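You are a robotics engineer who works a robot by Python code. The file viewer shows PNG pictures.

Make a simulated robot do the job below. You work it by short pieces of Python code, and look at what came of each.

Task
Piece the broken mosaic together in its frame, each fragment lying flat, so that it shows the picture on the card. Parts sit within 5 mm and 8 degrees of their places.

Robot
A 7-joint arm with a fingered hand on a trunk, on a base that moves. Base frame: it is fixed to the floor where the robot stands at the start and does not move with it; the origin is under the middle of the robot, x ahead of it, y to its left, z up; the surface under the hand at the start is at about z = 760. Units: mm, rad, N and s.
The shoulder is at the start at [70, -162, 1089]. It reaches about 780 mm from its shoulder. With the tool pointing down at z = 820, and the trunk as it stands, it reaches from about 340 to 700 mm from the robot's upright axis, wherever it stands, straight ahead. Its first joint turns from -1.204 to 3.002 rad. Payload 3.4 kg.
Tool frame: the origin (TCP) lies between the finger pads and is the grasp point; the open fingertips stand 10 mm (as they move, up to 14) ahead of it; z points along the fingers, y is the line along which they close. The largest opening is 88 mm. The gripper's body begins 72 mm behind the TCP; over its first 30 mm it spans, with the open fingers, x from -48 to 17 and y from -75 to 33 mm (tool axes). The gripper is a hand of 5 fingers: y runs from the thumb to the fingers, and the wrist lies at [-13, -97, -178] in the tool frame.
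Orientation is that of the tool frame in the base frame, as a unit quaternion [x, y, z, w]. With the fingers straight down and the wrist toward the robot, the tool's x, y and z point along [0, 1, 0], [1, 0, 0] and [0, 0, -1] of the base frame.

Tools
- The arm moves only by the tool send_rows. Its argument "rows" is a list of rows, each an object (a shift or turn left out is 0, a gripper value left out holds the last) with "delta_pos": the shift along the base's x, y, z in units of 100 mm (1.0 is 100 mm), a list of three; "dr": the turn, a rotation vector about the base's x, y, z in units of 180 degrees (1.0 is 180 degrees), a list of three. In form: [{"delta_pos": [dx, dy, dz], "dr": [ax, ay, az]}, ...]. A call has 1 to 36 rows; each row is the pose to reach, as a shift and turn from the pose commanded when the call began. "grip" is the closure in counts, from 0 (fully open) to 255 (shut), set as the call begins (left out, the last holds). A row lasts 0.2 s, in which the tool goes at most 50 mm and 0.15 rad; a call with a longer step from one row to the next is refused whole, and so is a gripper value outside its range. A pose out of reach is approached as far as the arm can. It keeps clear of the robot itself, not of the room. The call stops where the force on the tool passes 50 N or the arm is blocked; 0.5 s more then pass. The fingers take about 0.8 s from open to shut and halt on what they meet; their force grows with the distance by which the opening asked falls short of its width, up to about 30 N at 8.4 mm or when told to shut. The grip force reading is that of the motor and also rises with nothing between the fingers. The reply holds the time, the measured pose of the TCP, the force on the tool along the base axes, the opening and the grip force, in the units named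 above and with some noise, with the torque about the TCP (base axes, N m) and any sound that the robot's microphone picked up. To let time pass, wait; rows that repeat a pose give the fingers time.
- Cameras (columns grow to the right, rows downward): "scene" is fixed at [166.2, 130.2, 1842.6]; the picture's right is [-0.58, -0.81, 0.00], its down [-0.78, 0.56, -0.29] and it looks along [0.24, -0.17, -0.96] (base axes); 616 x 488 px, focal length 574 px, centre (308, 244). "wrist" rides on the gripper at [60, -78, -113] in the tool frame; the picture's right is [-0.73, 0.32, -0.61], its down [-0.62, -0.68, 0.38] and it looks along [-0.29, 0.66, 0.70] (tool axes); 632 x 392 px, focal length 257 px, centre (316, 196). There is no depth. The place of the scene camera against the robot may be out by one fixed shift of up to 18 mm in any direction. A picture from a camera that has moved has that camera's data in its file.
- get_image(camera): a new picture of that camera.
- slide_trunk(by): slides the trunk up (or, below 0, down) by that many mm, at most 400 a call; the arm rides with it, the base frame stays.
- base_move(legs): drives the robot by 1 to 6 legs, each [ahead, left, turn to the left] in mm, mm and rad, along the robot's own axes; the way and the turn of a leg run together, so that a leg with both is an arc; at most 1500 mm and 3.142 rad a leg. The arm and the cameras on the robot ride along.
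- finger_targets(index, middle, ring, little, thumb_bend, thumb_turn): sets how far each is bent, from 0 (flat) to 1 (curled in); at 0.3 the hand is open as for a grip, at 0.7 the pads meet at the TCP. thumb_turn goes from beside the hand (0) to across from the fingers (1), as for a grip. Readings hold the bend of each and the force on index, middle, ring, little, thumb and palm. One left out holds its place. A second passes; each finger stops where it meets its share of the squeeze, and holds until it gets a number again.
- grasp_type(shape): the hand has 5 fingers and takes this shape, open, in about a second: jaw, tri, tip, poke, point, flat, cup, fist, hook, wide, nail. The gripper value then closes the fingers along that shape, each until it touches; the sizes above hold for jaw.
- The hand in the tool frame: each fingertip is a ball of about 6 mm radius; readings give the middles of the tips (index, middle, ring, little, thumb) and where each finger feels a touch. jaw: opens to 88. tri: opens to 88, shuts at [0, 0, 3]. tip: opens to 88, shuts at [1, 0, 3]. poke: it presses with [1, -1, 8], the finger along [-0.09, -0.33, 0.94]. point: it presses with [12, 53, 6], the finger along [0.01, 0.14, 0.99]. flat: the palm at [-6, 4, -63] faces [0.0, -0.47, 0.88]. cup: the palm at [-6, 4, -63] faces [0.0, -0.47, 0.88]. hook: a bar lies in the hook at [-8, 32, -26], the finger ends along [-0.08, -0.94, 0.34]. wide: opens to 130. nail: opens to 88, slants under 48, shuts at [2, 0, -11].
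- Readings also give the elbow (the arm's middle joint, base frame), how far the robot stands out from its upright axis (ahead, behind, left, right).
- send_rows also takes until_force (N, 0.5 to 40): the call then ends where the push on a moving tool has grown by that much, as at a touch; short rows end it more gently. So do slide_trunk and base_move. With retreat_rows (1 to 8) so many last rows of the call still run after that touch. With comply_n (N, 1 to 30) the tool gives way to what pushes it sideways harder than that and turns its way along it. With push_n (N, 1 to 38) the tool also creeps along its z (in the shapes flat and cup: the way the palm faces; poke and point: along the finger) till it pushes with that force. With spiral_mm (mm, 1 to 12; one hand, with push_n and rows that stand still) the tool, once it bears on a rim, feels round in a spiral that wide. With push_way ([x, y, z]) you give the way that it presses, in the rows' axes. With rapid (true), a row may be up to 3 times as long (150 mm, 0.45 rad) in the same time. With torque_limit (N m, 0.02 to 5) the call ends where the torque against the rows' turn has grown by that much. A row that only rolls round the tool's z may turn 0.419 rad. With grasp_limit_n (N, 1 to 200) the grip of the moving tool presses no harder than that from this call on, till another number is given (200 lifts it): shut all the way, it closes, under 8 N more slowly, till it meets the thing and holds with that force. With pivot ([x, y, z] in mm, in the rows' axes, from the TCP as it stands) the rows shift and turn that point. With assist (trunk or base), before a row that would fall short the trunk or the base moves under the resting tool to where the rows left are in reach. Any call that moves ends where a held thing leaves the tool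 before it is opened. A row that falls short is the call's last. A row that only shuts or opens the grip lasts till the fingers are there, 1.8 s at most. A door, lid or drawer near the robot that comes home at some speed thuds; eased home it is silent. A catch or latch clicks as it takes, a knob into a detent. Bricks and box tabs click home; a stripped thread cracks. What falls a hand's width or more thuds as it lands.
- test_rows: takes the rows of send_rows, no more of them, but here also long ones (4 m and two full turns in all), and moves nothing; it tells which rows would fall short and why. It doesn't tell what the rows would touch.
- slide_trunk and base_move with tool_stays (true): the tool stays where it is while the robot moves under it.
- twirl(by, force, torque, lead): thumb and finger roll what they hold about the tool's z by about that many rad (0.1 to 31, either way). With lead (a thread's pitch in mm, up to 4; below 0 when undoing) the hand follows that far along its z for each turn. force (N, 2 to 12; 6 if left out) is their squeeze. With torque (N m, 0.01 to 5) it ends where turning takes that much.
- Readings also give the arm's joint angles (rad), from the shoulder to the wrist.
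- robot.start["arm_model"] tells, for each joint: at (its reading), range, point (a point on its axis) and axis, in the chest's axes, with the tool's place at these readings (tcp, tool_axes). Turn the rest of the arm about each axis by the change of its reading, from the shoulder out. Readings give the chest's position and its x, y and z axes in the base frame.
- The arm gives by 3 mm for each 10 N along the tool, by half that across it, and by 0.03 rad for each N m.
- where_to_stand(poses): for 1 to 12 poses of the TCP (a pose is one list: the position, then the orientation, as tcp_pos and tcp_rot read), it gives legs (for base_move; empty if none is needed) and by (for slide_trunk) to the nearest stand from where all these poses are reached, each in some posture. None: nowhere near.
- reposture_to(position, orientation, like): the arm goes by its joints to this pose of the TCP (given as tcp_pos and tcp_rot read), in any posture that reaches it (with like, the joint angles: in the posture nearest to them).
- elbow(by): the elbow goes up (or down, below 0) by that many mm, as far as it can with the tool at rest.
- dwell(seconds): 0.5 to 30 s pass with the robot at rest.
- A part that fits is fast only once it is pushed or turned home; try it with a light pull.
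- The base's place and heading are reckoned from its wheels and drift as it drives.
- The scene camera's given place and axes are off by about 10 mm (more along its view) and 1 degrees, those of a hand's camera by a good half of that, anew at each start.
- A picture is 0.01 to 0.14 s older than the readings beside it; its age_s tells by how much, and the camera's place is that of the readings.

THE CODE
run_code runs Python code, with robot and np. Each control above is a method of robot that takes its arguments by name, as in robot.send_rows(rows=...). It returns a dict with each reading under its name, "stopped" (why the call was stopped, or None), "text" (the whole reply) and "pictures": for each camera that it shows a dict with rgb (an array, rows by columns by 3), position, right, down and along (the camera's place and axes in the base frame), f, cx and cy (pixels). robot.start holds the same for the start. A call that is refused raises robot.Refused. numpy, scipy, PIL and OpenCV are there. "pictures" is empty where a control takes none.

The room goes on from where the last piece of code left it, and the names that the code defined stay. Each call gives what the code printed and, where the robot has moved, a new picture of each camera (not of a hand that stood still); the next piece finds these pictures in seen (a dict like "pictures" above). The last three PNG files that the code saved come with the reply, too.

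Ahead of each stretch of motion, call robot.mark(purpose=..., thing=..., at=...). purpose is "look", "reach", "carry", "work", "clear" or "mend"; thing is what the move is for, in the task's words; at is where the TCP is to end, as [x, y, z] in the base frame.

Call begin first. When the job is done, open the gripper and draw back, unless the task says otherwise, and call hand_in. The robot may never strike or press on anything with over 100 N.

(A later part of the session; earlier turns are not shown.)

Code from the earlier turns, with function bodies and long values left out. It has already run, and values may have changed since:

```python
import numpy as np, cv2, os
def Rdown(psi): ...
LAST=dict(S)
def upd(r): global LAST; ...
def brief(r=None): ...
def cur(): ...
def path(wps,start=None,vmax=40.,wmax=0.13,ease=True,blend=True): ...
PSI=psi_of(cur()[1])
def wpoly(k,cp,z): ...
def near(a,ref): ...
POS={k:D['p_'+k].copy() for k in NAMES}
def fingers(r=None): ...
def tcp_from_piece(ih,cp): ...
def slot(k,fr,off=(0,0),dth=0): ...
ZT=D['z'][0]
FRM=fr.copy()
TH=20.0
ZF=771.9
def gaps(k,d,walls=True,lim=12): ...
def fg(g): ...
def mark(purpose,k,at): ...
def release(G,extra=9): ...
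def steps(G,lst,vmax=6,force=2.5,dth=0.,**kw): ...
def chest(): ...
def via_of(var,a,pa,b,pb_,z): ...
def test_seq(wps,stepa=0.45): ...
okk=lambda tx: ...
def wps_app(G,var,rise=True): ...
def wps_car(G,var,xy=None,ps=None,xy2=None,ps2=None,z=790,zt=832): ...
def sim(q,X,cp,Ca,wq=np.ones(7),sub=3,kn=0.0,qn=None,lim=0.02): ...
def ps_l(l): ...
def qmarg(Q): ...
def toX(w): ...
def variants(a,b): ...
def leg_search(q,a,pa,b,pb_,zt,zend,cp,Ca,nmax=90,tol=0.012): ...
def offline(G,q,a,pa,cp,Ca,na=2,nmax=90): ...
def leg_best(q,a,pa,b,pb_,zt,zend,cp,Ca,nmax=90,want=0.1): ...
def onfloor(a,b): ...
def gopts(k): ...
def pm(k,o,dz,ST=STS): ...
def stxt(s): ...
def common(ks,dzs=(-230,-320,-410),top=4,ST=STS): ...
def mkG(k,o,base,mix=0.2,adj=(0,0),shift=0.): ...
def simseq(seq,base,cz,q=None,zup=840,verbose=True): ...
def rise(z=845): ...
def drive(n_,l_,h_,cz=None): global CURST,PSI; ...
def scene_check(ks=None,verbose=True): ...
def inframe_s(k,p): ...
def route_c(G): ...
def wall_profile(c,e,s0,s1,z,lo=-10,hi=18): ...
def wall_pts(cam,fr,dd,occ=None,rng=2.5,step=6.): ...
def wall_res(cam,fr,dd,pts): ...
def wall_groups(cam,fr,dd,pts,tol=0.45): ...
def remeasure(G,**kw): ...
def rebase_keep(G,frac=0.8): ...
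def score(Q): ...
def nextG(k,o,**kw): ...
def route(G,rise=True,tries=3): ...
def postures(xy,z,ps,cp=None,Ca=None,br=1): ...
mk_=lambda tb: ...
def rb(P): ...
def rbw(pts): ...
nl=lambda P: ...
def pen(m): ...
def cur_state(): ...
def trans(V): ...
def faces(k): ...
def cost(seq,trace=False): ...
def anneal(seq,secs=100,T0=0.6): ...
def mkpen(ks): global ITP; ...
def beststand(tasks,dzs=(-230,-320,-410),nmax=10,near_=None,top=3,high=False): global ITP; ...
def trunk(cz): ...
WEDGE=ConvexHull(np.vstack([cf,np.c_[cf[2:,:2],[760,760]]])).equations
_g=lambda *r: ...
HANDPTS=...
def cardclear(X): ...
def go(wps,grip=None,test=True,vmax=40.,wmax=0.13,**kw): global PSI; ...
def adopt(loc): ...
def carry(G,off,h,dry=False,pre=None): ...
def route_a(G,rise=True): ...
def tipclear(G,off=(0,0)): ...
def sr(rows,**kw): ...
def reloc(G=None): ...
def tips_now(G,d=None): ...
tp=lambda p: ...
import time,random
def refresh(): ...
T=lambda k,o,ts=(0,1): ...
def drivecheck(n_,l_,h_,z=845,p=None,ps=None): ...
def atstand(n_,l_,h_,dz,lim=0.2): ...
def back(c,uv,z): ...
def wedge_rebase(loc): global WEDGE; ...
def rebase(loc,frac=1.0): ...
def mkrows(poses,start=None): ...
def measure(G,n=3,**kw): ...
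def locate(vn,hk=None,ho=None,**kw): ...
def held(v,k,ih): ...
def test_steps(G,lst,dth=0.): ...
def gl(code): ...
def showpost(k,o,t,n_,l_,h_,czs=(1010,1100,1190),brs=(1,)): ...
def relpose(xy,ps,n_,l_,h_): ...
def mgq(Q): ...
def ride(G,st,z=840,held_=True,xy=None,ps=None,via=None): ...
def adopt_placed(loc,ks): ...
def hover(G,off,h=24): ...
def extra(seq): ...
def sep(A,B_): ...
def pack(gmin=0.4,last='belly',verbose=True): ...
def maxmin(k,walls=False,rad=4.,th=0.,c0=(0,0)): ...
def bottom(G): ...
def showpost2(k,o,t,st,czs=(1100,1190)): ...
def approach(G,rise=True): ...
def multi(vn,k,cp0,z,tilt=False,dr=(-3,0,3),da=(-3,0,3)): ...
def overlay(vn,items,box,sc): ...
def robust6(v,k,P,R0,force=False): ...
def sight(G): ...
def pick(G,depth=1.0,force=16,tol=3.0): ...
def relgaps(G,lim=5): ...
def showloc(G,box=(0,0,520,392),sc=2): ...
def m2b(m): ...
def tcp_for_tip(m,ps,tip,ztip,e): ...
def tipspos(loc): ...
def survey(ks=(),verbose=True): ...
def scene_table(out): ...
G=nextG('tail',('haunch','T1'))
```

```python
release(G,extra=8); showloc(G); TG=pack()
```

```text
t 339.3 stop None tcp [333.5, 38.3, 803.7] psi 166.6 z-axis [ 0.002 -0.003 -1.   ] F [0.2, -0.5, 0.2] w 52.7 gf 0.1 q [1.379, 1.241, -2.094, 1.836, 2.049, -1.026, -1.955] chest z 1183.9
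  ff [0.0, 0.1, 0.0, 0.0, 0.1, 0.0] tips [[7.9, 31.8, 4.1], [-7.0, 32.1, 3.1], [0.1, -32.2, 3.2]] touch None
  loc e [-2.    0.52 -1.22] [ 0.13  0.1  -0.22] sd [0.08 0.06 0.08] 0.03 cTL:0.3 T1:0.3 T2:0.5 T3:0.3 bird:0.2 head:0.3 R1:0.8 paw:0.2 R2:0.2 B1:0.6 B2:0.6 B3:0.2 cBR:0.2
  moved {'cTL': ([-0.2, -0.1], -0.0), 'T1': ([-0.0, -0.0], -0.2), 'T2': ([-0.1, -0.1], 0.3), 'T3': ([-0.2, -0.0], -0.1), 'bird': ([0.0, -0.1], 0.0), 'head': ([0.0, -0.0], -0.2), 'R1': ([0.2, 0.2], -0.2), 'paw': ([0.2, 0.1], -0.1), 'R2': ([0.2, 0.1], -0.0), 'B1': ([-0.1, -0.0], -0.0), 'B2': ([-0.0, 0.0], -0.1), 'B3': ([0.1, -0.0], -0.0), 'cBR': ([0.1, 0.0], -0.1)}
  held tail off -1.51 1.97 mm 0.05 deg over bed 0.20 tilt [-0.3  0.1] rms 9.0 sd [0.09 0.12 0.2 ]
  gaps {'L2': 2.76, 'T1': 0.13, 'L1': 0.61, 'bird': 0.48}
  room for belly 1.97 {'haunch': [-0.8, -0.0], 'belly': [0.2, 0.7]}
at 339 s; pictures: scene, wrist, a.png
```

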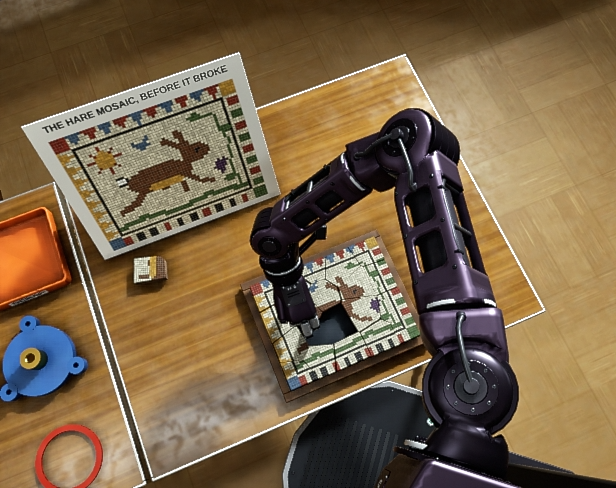

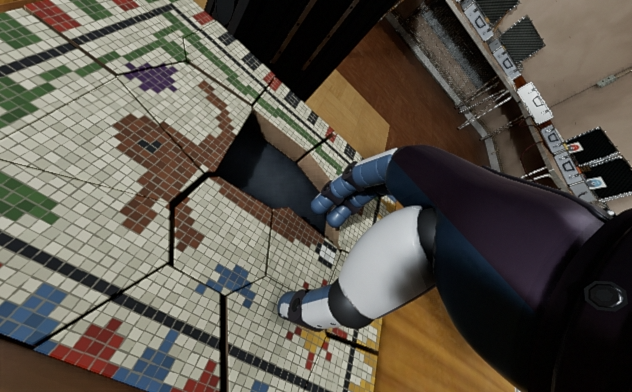

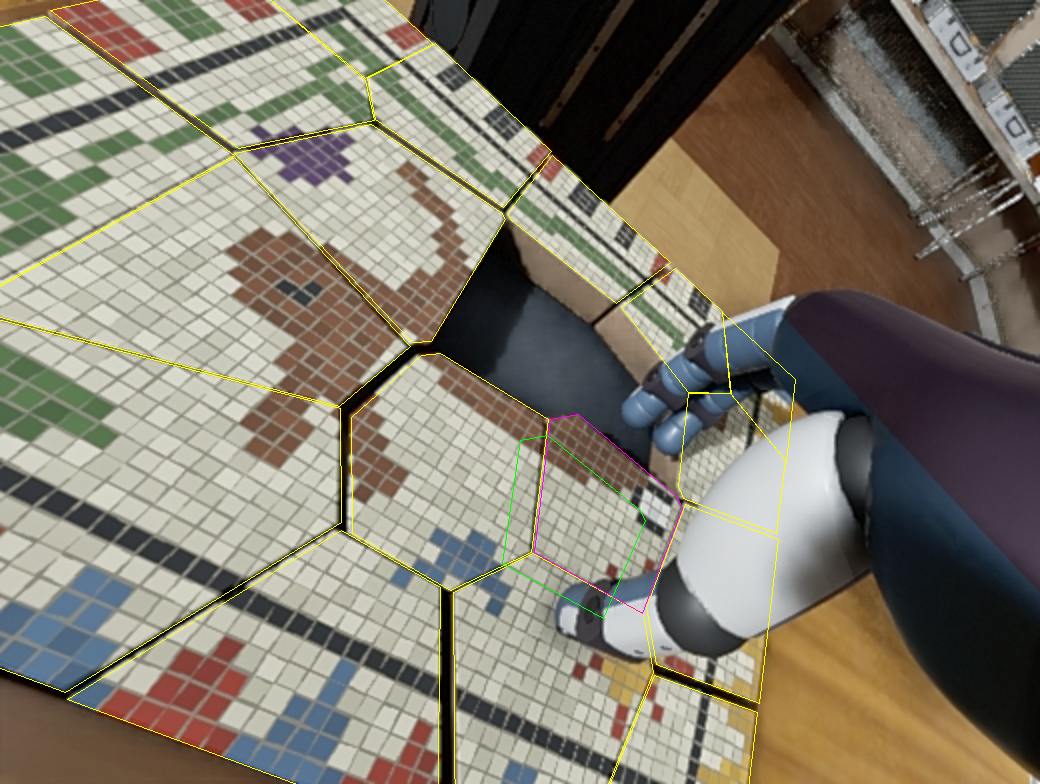

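```python
st=(-76,43,40); cp,Ca=chest()
for k in ('haunch','belly'):
    for o in gopts(k):
        for t in (0,1): showpost2(k,o,t,st,czs=(1185,))
for o in gopts('haunch'):
    for adj in ((0,0),(1,0),(0,1),(0,-1)):
        G_=mkG('haunch',o,LAST['robot x, y, heading'],adj=adj)
        if abs(G_['ps']-PSI)>5.3 or abs(G_['ps2']-G_['ps'])>5.3: continue
        w=wps_app(G_,None,True)+[((*G_['xy'],778),G_['ps'])]
        t1=test_seq(w); print(o,adj,round(np.degrees(G_['ps'])),round(np.degrees(G_['ps2'])),t1[:90].split('\n')[0])
        if okk(t1): print('      carry:',test_seq(w+wps_car(G_,None,z=801))[:150].split('\n')[0])
```

```text
haunch ('L2', 'belly') 0 1185 none
haunch ('L2', 'belly') place [287.  43.] psi 88 cz 1185 sw [-130, -120, -110, -100, -90, -80, -70, -60] [ 1.33  1.57 -2.32  2.29  0.38 -0.27  0.53] mg 0.23 elbow [ 303. -245. 1162.] card 214
haunch ('belly', 'L2') pick  [ 448. -354.] psi -15 cz 1185 sw [-100, -90, -80, -70, -60, -50, -40, -30, -20, -10] [-0.68  0.58  1.06  1.41  0.85 -0.88  0.01] mg 0.47 elbow [ 104. -257.  987.] card 227
haunch ('belly', 'L2') place [287.  41.] psi -96 cz 1185 sw [] [ 1.61  0.68 -2.53  2.16  1.49 -1.28 -2.48] mg 0.03 elbow [ 401.    2. 1173.] card 216
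haunch ('B1', 'tail') pick  [ 447. -354.] psi -124 cz 1185 sw [-150, -140] [ 1.22  1.48 -2.32  1.05  1.68 -1.1   2.49] mg 0.24 elbow [ 318. -228. 1151.] card 168
haunch ('B1', 'tail') place [286.  42.] psi 155 cz 1185 sw [-120, -110, -100] [ 0.79  1.36 -1.48  2.02  1.86 -0.96 -1.66] mg 0.45 elbow [ 333. -203. 1123.] card 200
haunch ('tail', 'B1') 0 1185 none
haunch ('tail', 'B1') 1 1185 none
belly ('haunch', 'paw') pick  [561. 236.] psi -26 cz 1185 sw [-130, -120, -110, 20] [ 1.36  0.45 -2.13  1.03  1.05 -1.14  2.1 ] mg 0.27 elbow [ 378.   74. 1111.] card 11
belly ('haunch', 'paw') place [279.  -1.] psi 84 cz 1185 sw [-170, -160, -150, -140, -90, -80, -70] [-0.79  1.82 -0.52  2.29 -1.   -0.37  1.98] mg 0.22 elbow [ 333. -211. 1212.] card 216
belly ('paw', 'haunch') 0 1185 none
belly ('paw', 'haunch') place [279.  -3.] psi -94 cz 1185 sw [] [ 1.58  0.83 -2.56  2.26  1.33 -1.33 -2.46] mg 0.01 elbow [ 400.  -45. 1164.] card 215
belly ('B2', 'bird') pick  [560. 236.] psi 63 cz 1185 sw [-130, -120, -110, -100, -90, -80, -70, -60, -50, -40, -30, -20, -10, 0] [ 1.22  0.79 -1.83  1.09  1.7  -0.36 -0.17] mg 0.54 elbow [ 389.  -30. 1097.] card 13
belly ('B2', 'bird') place [279.  -2.] psi 172 cz 1185 sw [-120, -110] [ 1.33  1.38 -2.12  2.03  1.89 -1.01 -1.95] mg 0.40 elbow [ 342. -199. 1152.] card 206
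belly ('bird', 'B2') 0 1185 none
belly ('bird', 'B2') 1 1185 none
('L2', 'belly') (0, 0) 169 88 would fall short: row 2, 3, 4 (row 2: joint 6, 7 at its end (1 is at the shoulder); short 
('L2', 'belly') (0, 1) 169 448 would fall short: row 2, 3, 4 (row 2: joint 6, 7 at its end (1 is at the shoulder); short 
('belly', 'L2') (0, 0) -15 -96 every row is in reach
      carry: would fall short: row 14, 15, 16, 17 (row 14: joint 1, 5 at its end (1 is at the shoulder); short by 96.0 mm and 0.314 rad; another posture of the arm
('belly', 'L2') (0, 1) -15 264 every row is in reach
      carry: every row is in reach
('B1', 'tail') (0, 0) -124 155 would fall short: row 10, 11, 12, 13, 14, 15 (row 10: joint 1, 5 at its end (1 is at the s
('B1', 'tail') (1, 0) 236 155 would fall short: row 3, 4, 5, 6 (row 3: joint 3, 6 at its end (1 is at the shoulder); sho
('B1', 'tail') (0, -1) -124 -205 would fall short: row 10, 11, 12, 13, 14, 15 (row 10: joint 1, 5 at its end (1 is at the s
('tail', 'B1') (0, 0) 64 -17 would fall short: row 7 (row 7: joint 3, 6 at its end (1 is at the shoulder); short by 19.
('tail', 'B1') (0, 1) 64 343 would fall short: row 7 (row 7: joint 3, 6 at its end (1 is at the shoulder); short by 19.
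at 339 s; pictures: scene, wrist
```

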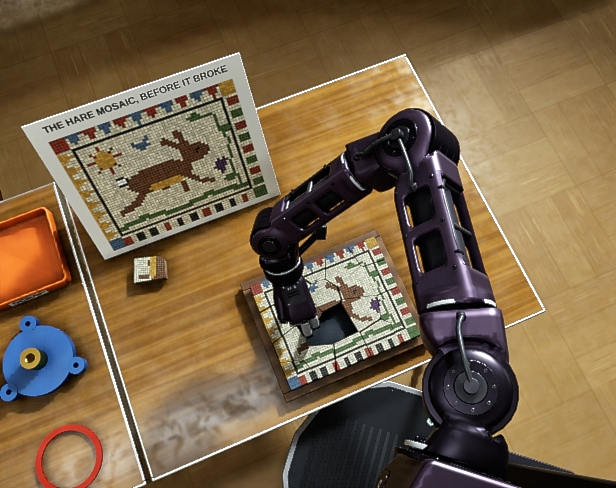

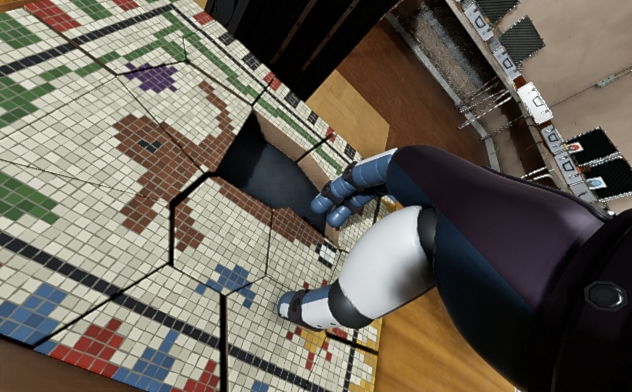

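```python
for ob in gopts('belly'):
    print('haunch (belly,L2) place + belly',ob); beststand([('haunch',('belly','L2'),1),('belly',ob,0),('belly',ob,1)],dzs=(-320,-410),high=True,top=2)
for oh in gopts('haunch'):
    print('haunch',oh,'both'); beststand([('haunch',oh,0),('haunch',oh,1)],dzs=(-320,-410),high=True,top=1)
    print('   + belly (B2,bird)'); beststand([('haunch',oh,0),('haunch',oh,1),('belly',('B2','bird'),0),('belly',('B2','bird'),1)],dzs=(-320,-410),high=True,top=1)
```

```text
haunch (belly,L2) place + belly ('haunch', 'paw')
-320 (n -140 l 25 h 60) [0.22 0.21 0.25]
-320 (n -140 l -25 h 70) [0.2  0.22 0.23]
-410 (n -165 l 50 h 70) [0.19 0.36 0.14]
-410 (n -140 l 325 h 40) [0.14 0.38 0.15]
haunch (belly,L2) place + belly ('paw', 'haunch')
-320 (n 10 l 50 h 40) [ 0.03 -0.03 -0.08]
-320 (n -15 l 75 h 40) [-0.02 -0.07 -0.09]
-410 (n 10 l 50 h 50) [0.09 0.02 0.03]
-410 (n 10 l 75 h 50) [0.05 0.13 0.01]
haunch (belly,L2) place + belly ('B2', 'bird')
-320 (n -115 l -50 h 70) [0.25 0.45 0.46]
-320 (n -140 l 25 h 60) [0.22 0.49 0.44]
-410 (n -140 l 75 h 70) [0.23 0.38 0.19]
-410 (n -140 l 150 h 60) [0.18 0.53 0.19]
haunch (belly,L2) place + belly ('bird', 'B2')
-320 (n -190 l 550 h 30) [ 0.53 -0.01  0.23]
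-320 (n -140 l 550 h 20) [ 0.46 -0.01  0.39]
-410 (n -140 l 500 h 30) [0.17 0.11 0.34]
-410 (n -140 l 475 h 30) [0.14 0.09 0.35]
haunch ('L2', 'belly') both
-320 (n -15 l -25 h 30) [-0.01 -0.01]
-410 (n 10 l 50 h 40) [0.04 0.1 ]
   + belly (B2,bird)
-320 (n -15 l -25 h 30) [-0.01 -0.01  0.59  0.32]
-410 (n 10 l 50 h 40) [0.04 0.1  0.86 0.29]
haunch ('belly', 'L2') both
-320 (n 10 l 25 h 20) [0.46 0.18]
-410 (n 10 l 0 h 40) [0.4  0.13]
   + belly (B2,bird)
-320 (n 10 l 25 h 20) [0.46 0.18 0.72 0.24]
-410 (n 10 l 0 h 40) [0.4  0.13 0.81 0.35]
haunch ('B1', 'tail') both
-320 (n -90 l 0 h 50) [0.39 0.39]
-410 (n -40 l 25 h 50) [0.39 0.42]
   + belly (B2,bird)
-320 (n -90 l 0 h 50) [0.39 0.39 0.65 0.39]
-410 (n -40 l 25 h 50) [0.39 0.42 0.82 0.4 ]
haunch ('tail', 'B1') both
-320 (n -90 l -100 h 10) [0.47 0.15]
-410 (n -140 l -350 h 50) [0.39 0.21]
   + belly (B2,bird)
-320 (n -115 l -75 h 60) [ 0.14 -0.02  0.2   0.45]
-410 (n -40 l -50 h 30) [ 0.45 -0.09 -0.05  0.41]
at 339 s; pictures: none, as the robot has not moved
```

```python
G=nextG('haunch',('B1','tail'))
t0_=time.time(); ok=route(G); print(ok,G.get('va'),G.get('vc'),time.time()-t0_)
```

```text
haunch ('B1', 'tail') w 42.8 off 0.0 mg 7.9 pick [ 447. -354.] -124 place [286.  42.] 155 clear [(530.8, 'belly')]
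   direct: would fall short: row 10, 11, 12, 13, 14, 15, 16, 17, 18, 19, 20, 28 (row 10: joint 1, 5 at its end (1 is at the shoulder); short by 26.0 mm
   approach fails None 0 would fall short: row 10, 11, 12, 13, 14, 15 (row 10: joint 1, 5 at its end (1 is at the shoulder); short by 26.0 mm and
   try [110.0, 0.75, 60.0, 0.0] 0.09 [ 0.4   1.52 -1.38  1.1   1.54 -1.18  2.52] None 0 [ 0.4   1.52 -1.38  1.1   1.54 -1.18  2.52] every row is in reach
True (110, 0.75, 60, 0) None 21.539411306381226
at 339 s; pictures: scene, wrist
```

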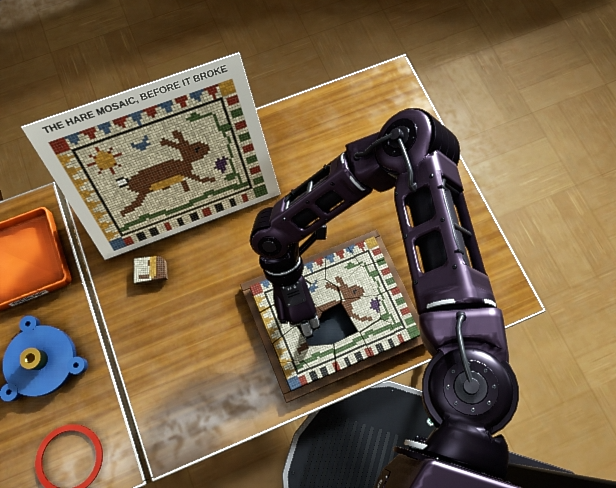

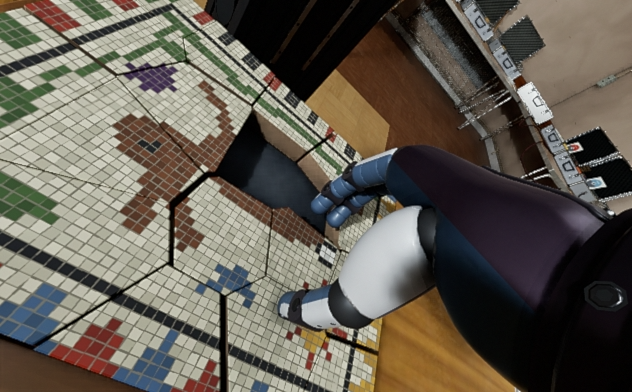

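```python
def golong(wps,grip=None,wmax=0.147,vmax=45,dry=False,extra_=None):
    global PSI
    X=path(wps,vmax=vmax,wmax=wmax); cc=cardclear(X); Xt=X[::-2][::-1] if len(X)>34 else X
    if extra_ is not None: Xt=np.vstack([Xt,extra_])
    tx=robot.test_rows(rows=mkrows([(x[:3],Rdown(x[3])) for x in Xt]))['text']; print('  rows',len(X),'card %.0f'%cc,tx[:120].split('\n')[0])
    if dry or not okk(tx) or cc<30: return okk(tx) and cc>=30
    n_c=int(np.ceil(len(X)/36)); start=cur()
    for ch in np.array_split(X,n_c):
        kw={} if grip is None else dict(grip=int(round(grip)))
        r=upd(robot.send_rows(rows=mkrows([(x[:3],Rdown(x[3])) for x in ch],start),**kw)); PSI=ch[-1,3]; brief()
        assert r['stopped'] is None
        start=(ch[-1,:3],Rdown(ch[-1,3]))
    return True
w=wps_app(G,G['va'],True)
if golong(w,dry=True,extra_=np.r_[G['xy'],778,G['ps']]):
    mark('reach','haunch',(*G['xy'],ZT-1)); golong(w); sight(G); print(LAST['elbow'])
```

```text
rows 37 card 116 every row is in reach
  rows 37 card 116 every row is in reach
   lag [ 0.5  0.1 -1.5]
t 344.2 stop None tcp [414.1, -96.1, 899.9] psi 17.2 z-axis [ 0.003  0.    -1.   ] F [0.9, 0.6, -0.4] w 52.7 gf 0.0 q [1.728, 2.154, -2.136, 2.344, 0.682, -0.857, 0.901] chest z 1189.5
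   lag [-0.   1.5 -0.3]
t 348.4 stop None tcp [447.7, -352.4, 804.2] psi -124.0 z-axis [-0.001  0.004 -1.   ] F [1.4, -0.1, -0.5] w 52.7 gf 0.1 q [0.361, 1.597, -1.307, 1.194, 1.541, -1.211, 2.541] chest z 1185.7
  seen haunch [ 448.4 -352.4  779.3] -19.5 deg expected [ 447.5 -353.6] -19.5 rms 8.6 con 49.0
[303.8, -248.7, 1172.5]
at 348 s; pictures: scene, wrist
```

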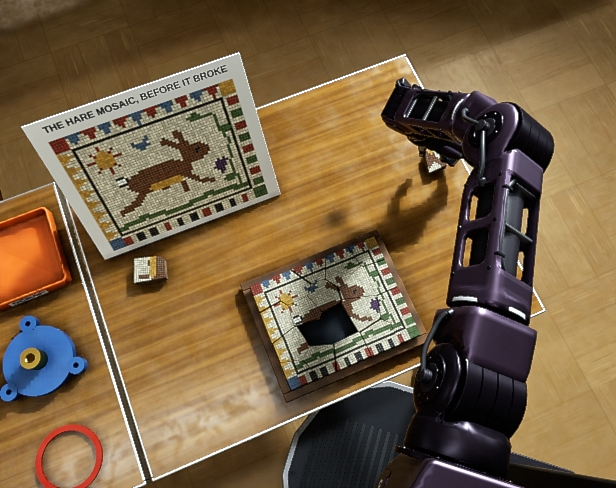

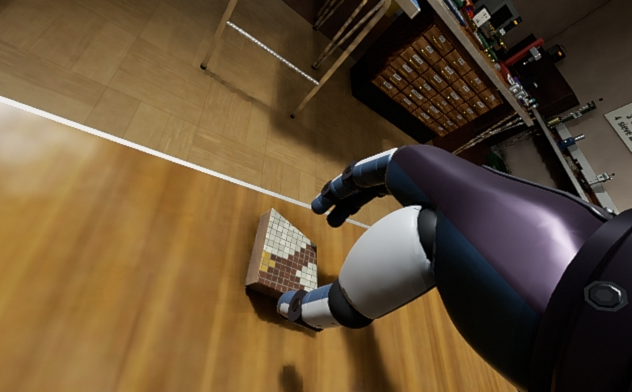

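```python
okc=okk(test_seq([((*G['xy'],778),G['ps'])]+wps_car(G,None,z=801))); print(okc)
res=scene_table(scene_check(verbose=False))
off,gg=maxmin('haunch',c0=(1,0.5)); print(off,gg); TG=pack()
for d_ in (TG['haunch'],(-1,0),(-1,0.5),(2,0.3),(3,0)): print(d_,fg(gaps('haunch',np.r_[d_,0],lim=7)))
if okc: pick(G,depth=0.3,tol=2.2)
```

```text
True
shift [ 0.03 -0.73] scale -0.0020 turn 0.18
cBL    scene  -0.4  -1.4   0.8 | aligned  -0.9  -0.5 | wrist  -0.8  -0.5   0.6
cBR    scene   1.2  -0.6   0.0 | aligned   1.1  -0.3 | wrist   1.1  -0.4   0.0
T2     scene   0.9   0.5  -0.0 | aligned   1.1   1.4 | wrist   1.0   1.4  -0.3
L2     scene  -0.0  -2.3   0.3 | aligned  -0.3  -1.3 | wrist  -0.3  -1.4   0.2
cTL    scene  -1.3   0.1   0.2 | aligned  -1.3   1.3 | wrist  -1.3   1.4   0.1
T1     scene  -2.0   0.3   0.4 | aligned  -2.0   1.3 | wrist  -1.8   1.3   0.4
R2     scene   1.1  -1.2   0.1 | aligned   1.1  -0.9 | wrist   1.1  -1.0  -0.1
cTR    scene   0.8   0.6   0.1 | aligned   1.3   1.2 | wrist   1.0   1.3  -0.1
B3     scene   2.0  -1.8   0.1 | aligned   1.9  -1.4 | wrist   1.9  -1.5  -0.0
B2     scene   1.3  -1.3   1.3 | aligned   1.0  -0.7 | wrist   1.0  -0.8   1.1
T3     scene   0.8  -0.5  -0.1 | aligned   1.1   0.2 | wrist   0.9   0.4  -0.1
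L1     scene  -1.4  -1.8  -0.1 | aligned  -1.5  -0.7 | wrist  -1.6  -0.5  -0.2
R1     scene   0.2  -0.2  -0.4 | aligned   0.4   0.3 | wrist   0.3   0.3  -0.5
bird   scene  -1.7   0.9  -0.4 | aligned  -1.7   1.7 | wrist  -1.7   1.8  -0.4
B1     scene  -0.7  -1.8  -0.1 | aligned  -1.0  -1.0 | wrist  -1.0  -1.0  -0.4
head   scene   0.7   0.2  -0.5 | aligned   0.9   0.8 | wrist   0.9   0.9  -0.5
paw    scene   1.2   0.3   0.0 | aligned   1.2   0.9 | wrist   1.3   0.7   0.0
tail   scene  -1.6   1.0   0.5 | aligned  -1.7   1.9 | wrist  -1.5   2.0   0.1
not seen []
[0.94 0.3 ] {'L2': 2.38, 'B2': 2.38, 'B1': 2.58, 'tail': 2.38}
  room for belly 1.97 {'haunch': [-0.8, -0.0], 'belly': [0.2, 0.7]}
[-0.7926067  -0.04925775] {'L2': 0.61, 'B2': 2.48, 'L1': 5.68, 'B1': 1.74, 'tail': 2.85}
(-1, 0) {'L2': 0.42, 'B2': 2.69, 'L1': 5.47, 'B1': 1.72, 'tail': 2.81}
(-1, 0.5) {'L2': 0.5, 'B2': 2.83, 'L1': 5.42, 'B1': 2.2, 'tail': 2.31}
(2, 0.3) {'L2': 3.42, 'B2': 2.31, 'B1': 2.89, 'tail': 2.31}
(3, 0) {'L2': 4.36, 'B2': 1.96, 'B1': 2.9, 'tail': 2.54}
   lag [-1.1 -1.4  0.1]
t 350.8 stop None tcp [447.1, -354.2, 779.1] psi -124.0 z-axis [ 0.003 -0.005 -1.   ] F [0.1, -0.4, 0.5] w 56.7 gf 0.2 q [0.344, 1.52, -1.318, 1.112, 1.527, -1.182, 2.541] chest z 1185.7
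  before closing [ 0.24 -1.77 -1.18] miss [ 0.2 -1.3]
t 352.4 stop None tcp [447.2, -354.3, 778.9] psi -124.0 z-axis [ 0.003 -0.005 -1.   ] F [-0.5, 0.3, 0.4] w 35.3 gf 16.0 q [0.344, 1.52, -1.318, 1.112, 1.527, -1.182, 2.541] chest z 1185.7
  ff [7.8, 7.6, 0.0, 0.1, 15.2, 0.0] tips [[6.9, 23.3, 2.7], [-7.4, 23.6, 3.4], [-0.1, -26.7, 2.3]] touch [[8.1, 19.8, 3.5], [-6.9, 19.0, 3.2], None, None, [0.9, -22.7, 1.8]]
  in hand [ 0.44 -1.12 -1.45] tilt [-0.2  0.1] turned -0.8 rms 7.9 con 50.3
at 352 s; pictures: scene, wrist
```

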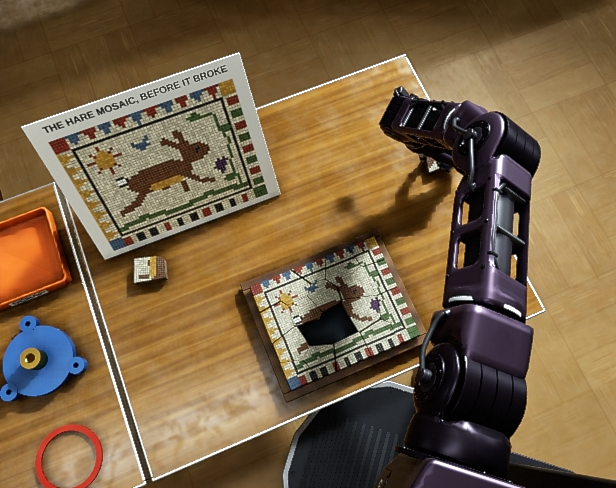

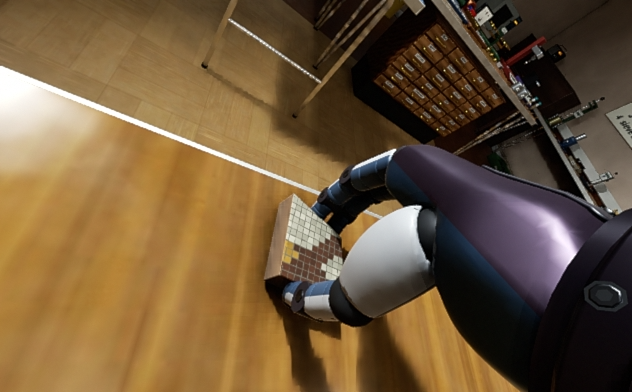

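```python
def carry2(G,off,h,e=(0,0),var=None):
    k=G['k']; p,R=cur(); xy2,ps2=tcp_from_piece(G['ih'],slot(k,FRM,off)); xy2=xy2-np.asarray(e); ps2=near(ps2,G['ps2']); z=ZF+TH+h+G['ih'][0][2]
    w=wps_car(G,var,p[:2],PSI,xy2,ps2,z,834)
    if not golong(w,dry=True,extra_=np.r_[xy2,800,ps2]): return False
    mark('carry',k,(*xy2,ZF+TH+10)); golong(w); fingers(); return True
if carry2(G,(1.0,0.3),24,e=(-2,0.5)): measure(G); relgaps(G); showloc(G)
```

```text
rows 37 card 134 every row is in reach
  rows 37 card 134 every row is in reach
   lag [0.7 1.1 1.9]
t 356.6 stop None tcp [367.8, -154.2, 835.9] psi 17.3 z-axis [ 0.002 -0.001 -1.   ] F [0.0, 0.0, -0.6] w 33.9 gf 16.6 q [0.272, 1.936, -1.635, 2.236, -0.67, -0.661, 2.515] chest z 1185.7
   lag [-1.1 -0.7 -0.3]
t 362.0 stop None tcp [287.7, 41.3, 816.1] psi 156.2 z-axis [-0.002  0.006 -1.   ] F [0.2, 0.3, -1.1] w 33.5 gf 15.6 q [0.578, 1.358, -1.208, 2.053, -1.328, 1.042, 1.522] chest z 1189.3
  ff [7.9, 8.3, 0.1, 0.0, 15.6, 0.1] tips [[8.1, 23.0, 3.0], [-7.0, 22.3, 2.8], [-1.8, -25.9, 2.1]] touch [[8.0, 19.7, 2.7], [-6.6, 18.9, 2.6], None, None, [-0.9, -23.5, 1.6]]
  loc e [-1.62  0.03  0.11] [-0.02  0.03 -0.18] sd [0.1  0.09 0.1 ] 0.05 L1:0.6 tail:0.1 bird:79.9 head:52.5 paw:0.2 R2:0.2 B2:0.2 B3:0.1 cBR:0.3
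  moved {'L1': ([-0.2, -0.2], -0.1), 'tail': ([-0.1, 0.0], -0.1), 'bird': ([-0.1, -0.1], -0.0), 'head': ([-0.2, 0.2], -0.0), 'paw': ([0.1, 0.1], -0.1), 'R2': ([0.1, 0.0], -0.0), 'B2': ([0.1, -0.0], -0.0), 'B3': ([0.1, -0.0], -0.0), 'cBR': ([0.1, 0.0], -0.1)}
  held haunch off 0.85 0.41 mm 2.70 deg over bed 25.54 tilt [ 0.5 -0.1] rms 7.8 sd [0.09 0.16 0.21]
  gaps {'L2': 1.2, 'B2': 3.48, 'B1': 2.08, 'tail': 1.57} in hand [ 0.11 -1.14 -1.23]
  at the neighbours top: [0.68 0.44] {'L2?': 1.04, 'B2': 3.37, 'B1?': 2.05, 'tail': 1.39}
at 362 s; pictures: scene, wrist, a.png
```

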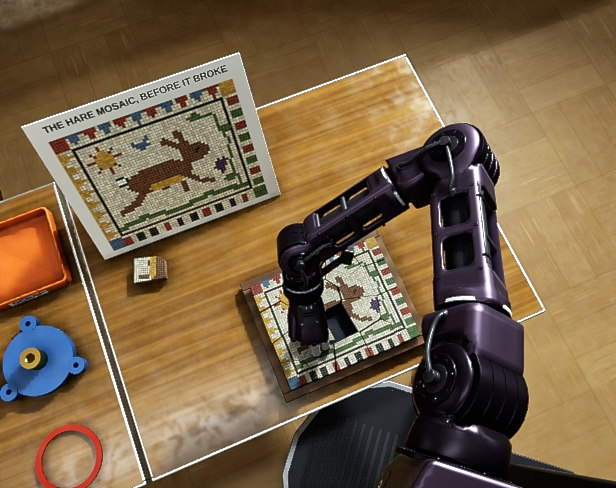

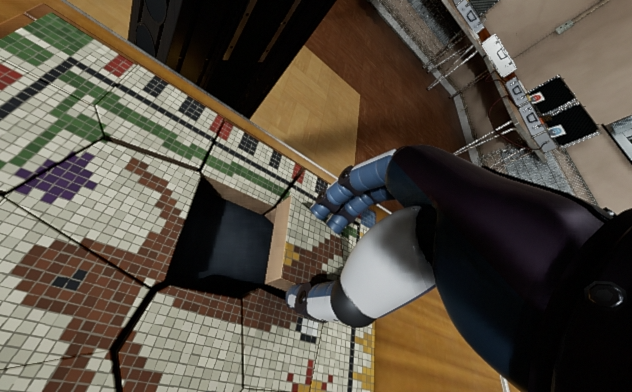

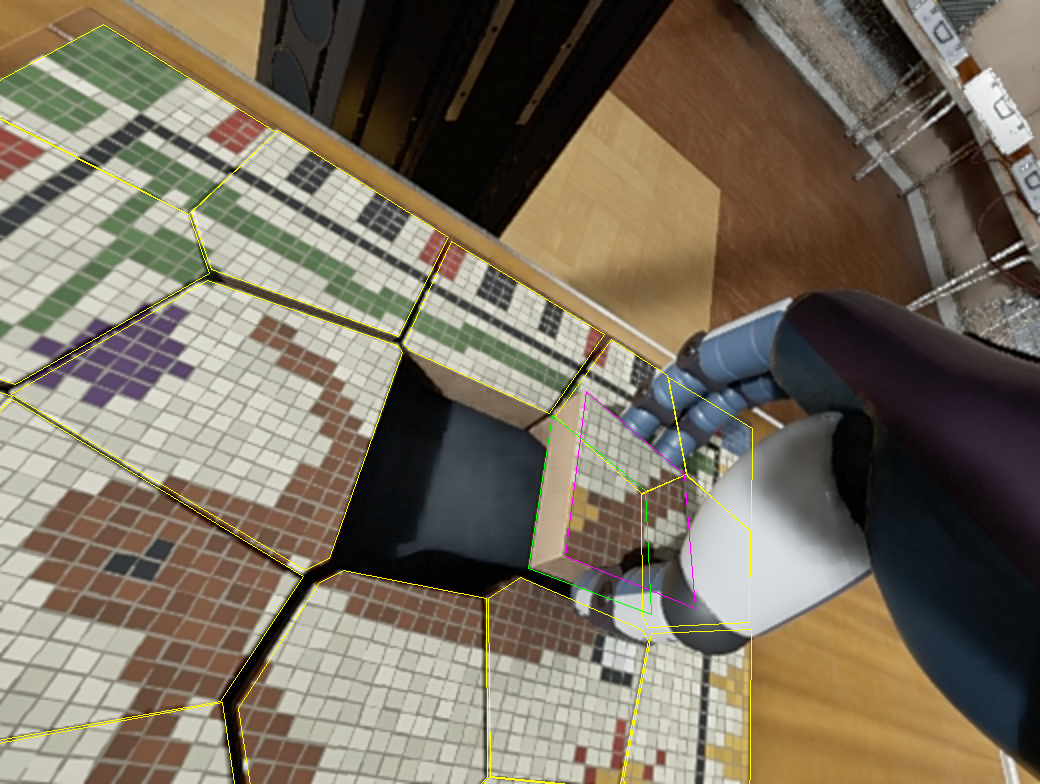

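```python
steps(G,[((1.0,0.4),22),((0.8,0.4),14)],vmax=4,force=2.); measure(G); relgaps(G)
```

```text
lag [ 0.3  1.3 -0.8]
t 363.2 stop None tcp [288.0, 42.6, 803.8] psi 153.4 z-axis [ 0.003 -0.005 -1.   ] F [0.5, 0.6, -0.3] w 33.8 gf 16.2 q [0.553, 1.344, -1.22, 2.03, -1.347, 0.997, 1.548] chest z 1189.3
   no fit bird (np.float32(27.9), 60.2)
   no fit head (np.float32(18.9), 52.7)
  loc e [-2.2  -1.24 -0.4 ] [-0.01  0.16 -0.22] sd [0.09 0.09 0.09] 0.05 L1:0.5 tail:0.3 paw:0.3 B1:0.4 B2:0.5 B3:0.2 cBR:0.1
  moved {'L1': ([-0.2, -0.1], -0.1), 'tail': ([-0.1, 0.1], -0.1), 'paw': ([0.1, 0.1], -0.1), 'B1': ([0.0, -0.1], -0.0), 'B2': ([0.0, 0.0], -0.0), 'B3': ([0.1, -0.0], -0.0), 'cBR': ([0.0, 0.0], -0.1)}
  held haunch off 1.50 -0.08 mm -2.73 deg over bed 12.67 tilt [-0.5 -0.1] rms 7.9 sd [0.09 0.17 0.23]
  gaps {'L2': 2.27, 'B2': 1.31, 'B1': 1.32, 'tail': 1.46} in hand [ 0.73 -1.13 -1.17]
  at the neighbours top: [ 1.6  -0.07] {'L2?': 2.38, 'B2': 1.16, 'B1': 1.28, 'tail': 1.4}
at 363 s; pictures: scene, wrist
```

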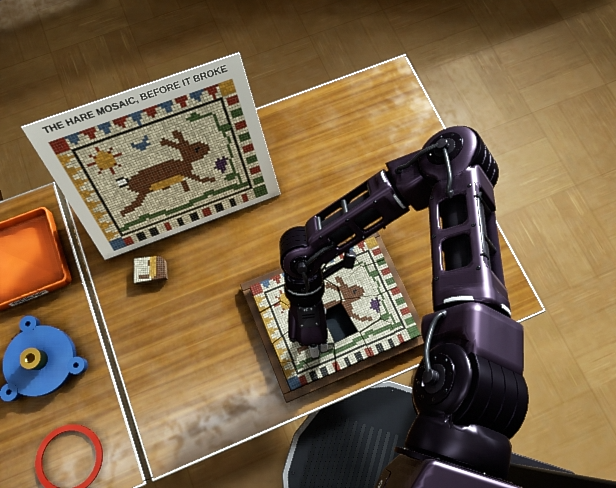

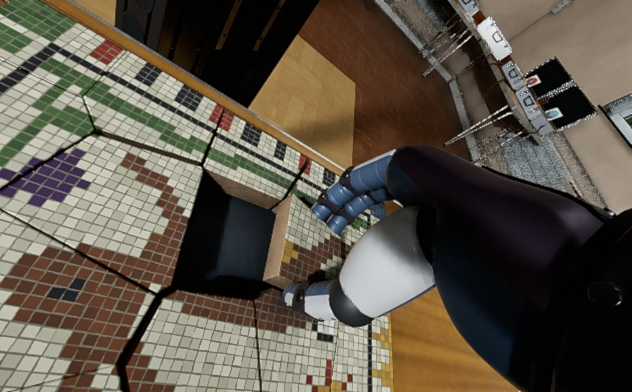

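```python
steps(G,[((-1.0,0.4),11.8)],vmax=3,force=2.5,dth=np.radians(-0.7)); measure(G); relgaps(G); fingers()
```

```text
lag [-0.4 -1.4 -0.4]
t 363.8 stop None tcp [288.4, 43.6, 802.5] psi 155.5 z-axis [-0.002  0.006 -1.   ] F [-0.2, 0.4, -0.3] w 33.8 gf 16.0 q [0.56, 1.328, -1.216, 2.014, -1.34, 1.019, 1.513] chest z 1189.3
   no fit head (np.float32(26.6), 51.9)
  loc e [-1.85  1.1  -0.07] [ 0.05  0.11 -0.27] sd [0.09 0.09 0.09] 0.05 L1:0.4 tail:0.2 bird:82.1 paw:0.4 B1:0.4 B2:0.6 B3:0.2 cBR:0.3
  moved {'L1': ([-0.2, -0.1], -0.0), 'tail': ([-0.1, 0.1], -0.1), 'bird': ([-0.1, -0.1], -0.0), 'paw': ([0.1, 0.1], -0.1), 'B1': ([0.0, -0.1], -0.0), 'B2': ([0.0, 0.0], -0.1), 'B3': ([0.1, 0.0], -0.0), 'cBR': ([0.1, 0.0], -0.1)}
  held haunch off -1.87 0.09 mm -0.76 deg over bed 11.70 tilt [-0.1  0.4] rms 7.8 sd [0.09 0.16 0.22]
  gaps {'L2': -0.59, 'B2': 3.83, 'L1': 4.87, 'B1': 1.44, 'tail': 2.42} in hand [ 0.8  -1.15 -1.18]
  at the neighbours top: [-1.85  0.01] {'L2?': -0.58, 'B2': 3.74, 'L1': 4.7, 'B1': 1.3, 'tail': 2.45}
  ff [8.0, 6.6, 0.0, 0.1, 14.9, 0.1] tips [[7.5, 23.0, 3.3], [-7.0, 22.3, 2.8], [-0.3, -26.5, 3.1]] touch [[7.0, 19.7, 3.6], [-6.1, 18.6, 3.4], None, None, [1.4, -22.7, 3.2]]
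at 364 s; pictures: scene, wrist
```

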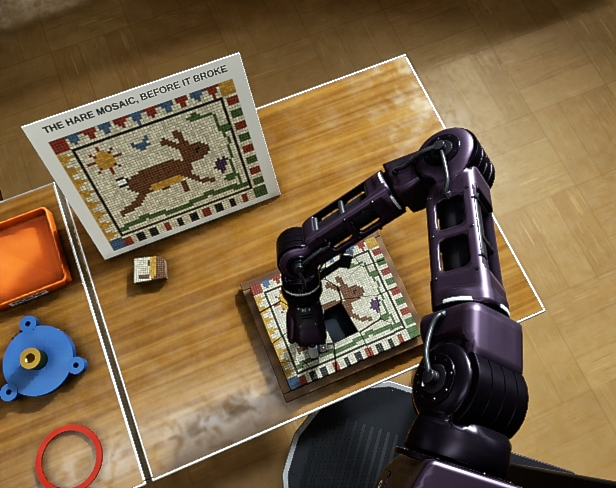

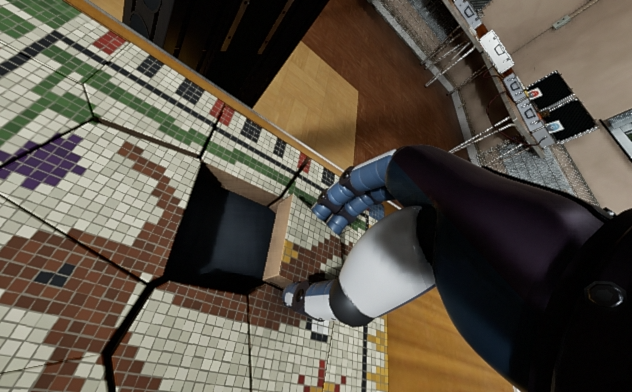

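```python
release(G,extra=8); showloc(G); print(maxmin('belly',c0=(0,0.5)))
```

```text
t 365.2 stop None tcp [288.2, 43.6, 802.6] psi 155.3 z-axis [-0.002  0.006 -1.   ] F [0.2, 0.0, -1.4] w 52.5 gf 0.1 q [0.559, 1.328, -1.216, 2.016, -1.342, 1.019, 1.513] chest z 1189.3
  ff [0.1, 0.0, 0.1, 0.0, 0.0, 0.1] tips [[6.8, 31.9, 3.5], [-6.7, 32.1, 3.3], [0.2, -33.1, 3.2]] touch None
   no fit head (np.float32(28.0), 54.4)
  loc e [-1.9   1.09 -0.16] [ 0.09  0.07 -0.12] sd [0.09 0.09 0.09] 0.05 L1:0.4 tail:0.2 bird:82.2 paw:0.3 B1:0.1 B2:0.6 B3:0.1 cBR:0.4
  moved {'L1': ([-0.2, -0.1], -0.1), 'tail': ([-0.1, 0.1], -0.1), 'bird': ([-0.1, -0.1], -0.0), 'paw': ([0.1, 0.1], -0.1), 'B1': ([-0.0, -0.1], -0.0), 'B2': ([0.0, 0.0], -0.1), 'B3': ([0.1, -0.0], -0.1), 'cBR': ([0.1, 0.1], -0.1)}
  held haunch off -1.71 0.48 mm -1.21 deg over bed -0.15 tilt [0. 0.] rms 8.6 sd [0.08 0.15 0.22]
  gaps {'L2': -0.47, 'B2': 3.96, 'L1': 5.14, 'B1': 1.63, 'tail': 1.82}
(array([0.09, 0.73]), {'B3': 5.44, 'B2': 1.97, 'bird': 1.97, 'B1': 3.35, 'head': 6.59, 'paw': 2.12, 'tail': 2.91, 'haunch': 2.32})
at 365 s; pictures: scene, wrist, a.png
```

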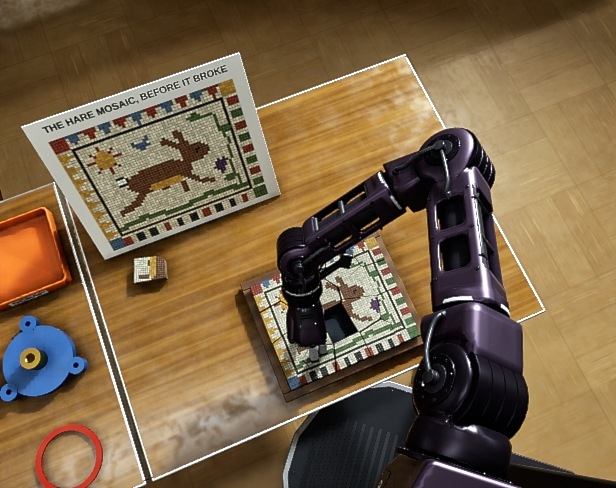

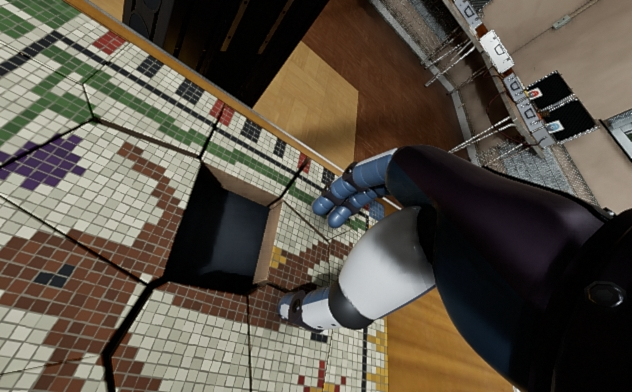

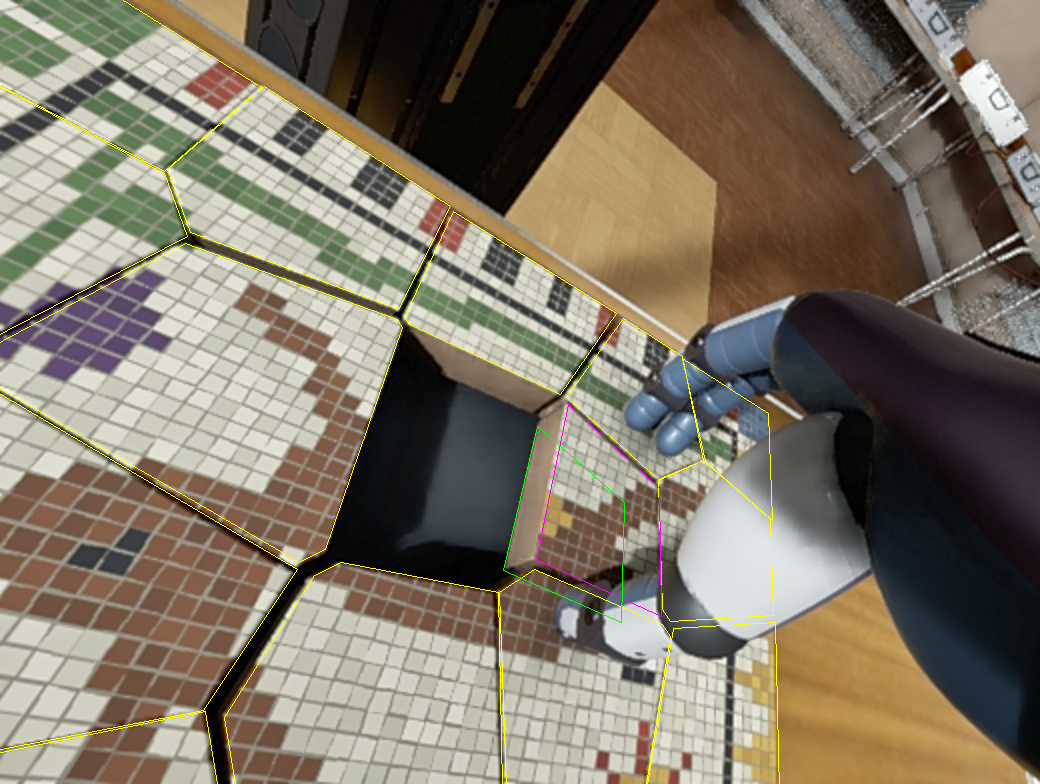

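```python
G=nextG('belly',('B2','bird'))
x_=np.r_[G['xy'],779,G['ps']]; Pp=HANDPTS@Rdown(x_[3]).T+x_[:3]; dd=(Pp@WEDGE[:,:3].T+WEDGE[:,3]).max(1)
for i in np.argsort(dd)[:8]: print(HANDPTS[i],dd[i].round(1))
print(LAST['fingertips'])
# real outline of the piece and of the open tips
W_=wpoly('belly',POS['belly'],760.); print('piece',(W_@WEDGE[:,:3].T+WEDGE[:,3]).max(1).round())
Tp=np.array([[7,42,3],[-7,42,3],[0,-42,3],[-23,45,-45],[-36,42,-50]])@Rdown(x_[3]).T+x_[:3]; print('tips',(Tp@WEDGE[:,:3].T+WEDGE[:,3]).max(1).round())
ok=route_a(G)
if ok: print(test_seq(wps_app(G,G['va'],True)+[((*G['xy'],778),G['ps'])]+wps_car(G,None,z=801))[:100])
```

```text
belly ('B2', 'bird') w 57.3 off 0.0 mg 15.0 pick [560. 236.] 63 place [279.  -2.] 172 clear []
[-35.  35.  21.] 13.1
[-48.  62. -25.] 18.8
[-35. -35.  21.] 29.4
[-14.  50.   9.] 33.1
[-48.   0. -25.] 33.3
[-48.  62. -60.] 36.3
[-14.   0.   9.] 44.8
[-48. -57. -25.] 46.6
[[6.8, 31.9, 3.5], [-6.7, 32.1, 3.3], [-21.3, -6.7, -48.0], [-31.6, -7.5, -53.2], [0.2, -33.1, 3.2]]
piece [65. 76. 45. 37. 26.]
tips [56. 44. 69. 54. 46.]
  approach by None card clearance 27
every row is in reach
fingertips at the last pose, as now bent (base frame): [[248.0, -5.0, 798.0],
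at 365 s; pictures: scene, wrist
```

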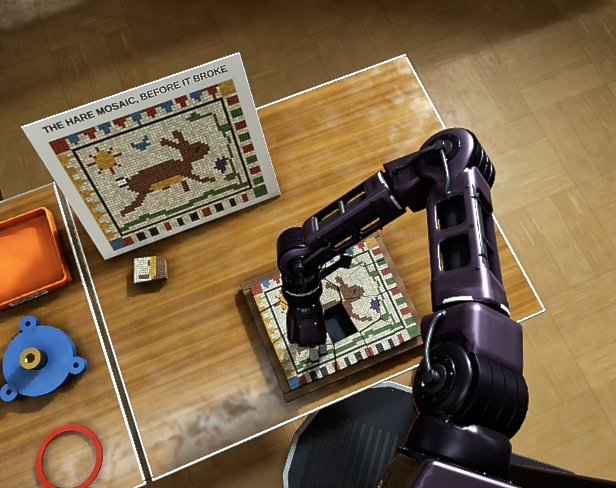

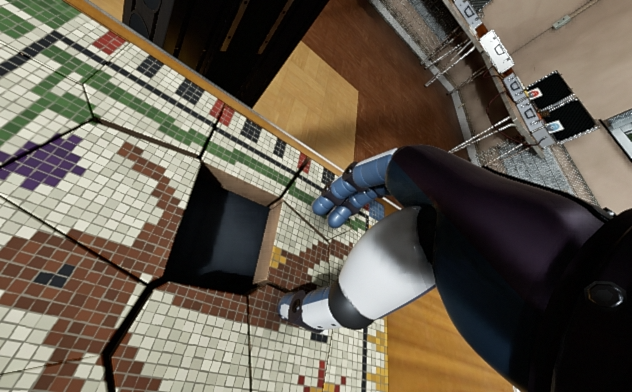

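```python
HANDPTS[-4:,:2]*=29/35.
mark('reach','belly',(*G['xy'],ZT-1)); approach(G); print(LAST['elbow'])
```

```text
lag [ 1.6  0.7 -1.5]
t 368.5 stop None tcp [561.1, 237.1, 804.5] psi 63.0 z-axis [-0.004 -0.001 -1.   ] F [-0.7, 0.0, 0.1] w 52.5 gf 0.1 q [0.871, 0.787, -1.061, 1.187, -1.922, 0.738, 3.007] chest z 1187.6
  seen belly [562.1 235.1 779.5] 150.1 deg expected [559.5 236.4] 150.1 rms 8.3 con 45.4
[370.5, -54.6, 1047.6]
at 369 s; pictures: scene, wrist
```

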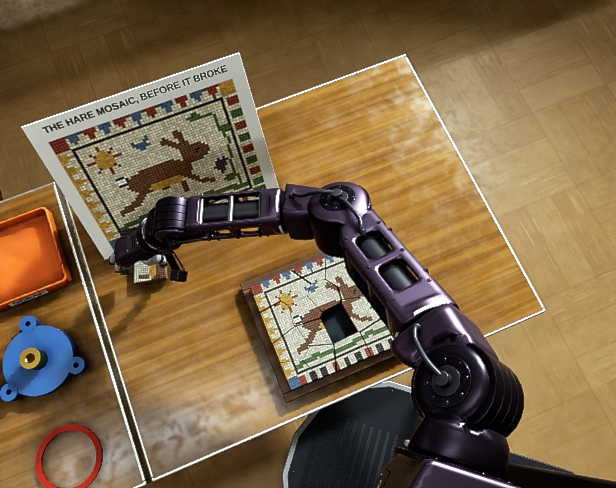

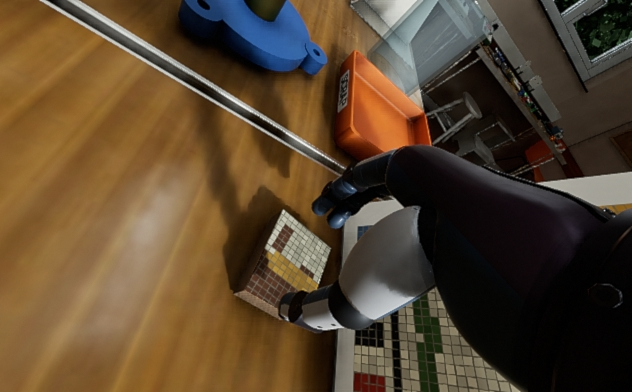

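```python
pick(G,depth=0.3,tol=2.0)
```

```text
lag [-2.3  0.4  0.3]
t 370.3 stop None tcp [559.8, 235.5, 779.5] psi 63.2 z-axis [-0.003 -0.003 -1.   ] F [-0.2, 0.3, -1.3] w 71.9 gf 0.0 q [0.84, 0.747, -1.059, 1.107, -1.902, 0.686, 2.944] chest z 1187.6
  before closing [-1.79 -0.55 -1.15] miss [-1.8 -0.5]
t 372.0 stop None tcp [559.8, 235.5, 779.4] psi 63.2 z-axis [-0.003 -0.003 -1.   ] F [-0.1, 0.6, 0.4] w 50.8 gf 15.6 q [0.84, 0.747, -1.059, 1.107, -1.902, 0.686, 2.943] chest z 1187.6
  ff [7.4, 7.9, 0.0, 0.1, 15.2, 0.0] tips [[7.5, 32.0, 3.3], [-8.4, 31.6, 3.7], [0.1, -32.9, 2.3]] touch [[7.0, 29.3, 3.5], [-7.9, 28.0, 2.8], None, None, [-0.3, -28.9, 2.7]]
  in hand [-1.62  0.08 -1.24] tilt [ 0.  -0.2] turned -0.4 rms 7.6 con 48.5
at 372 s; pictures: scene, wrist
```

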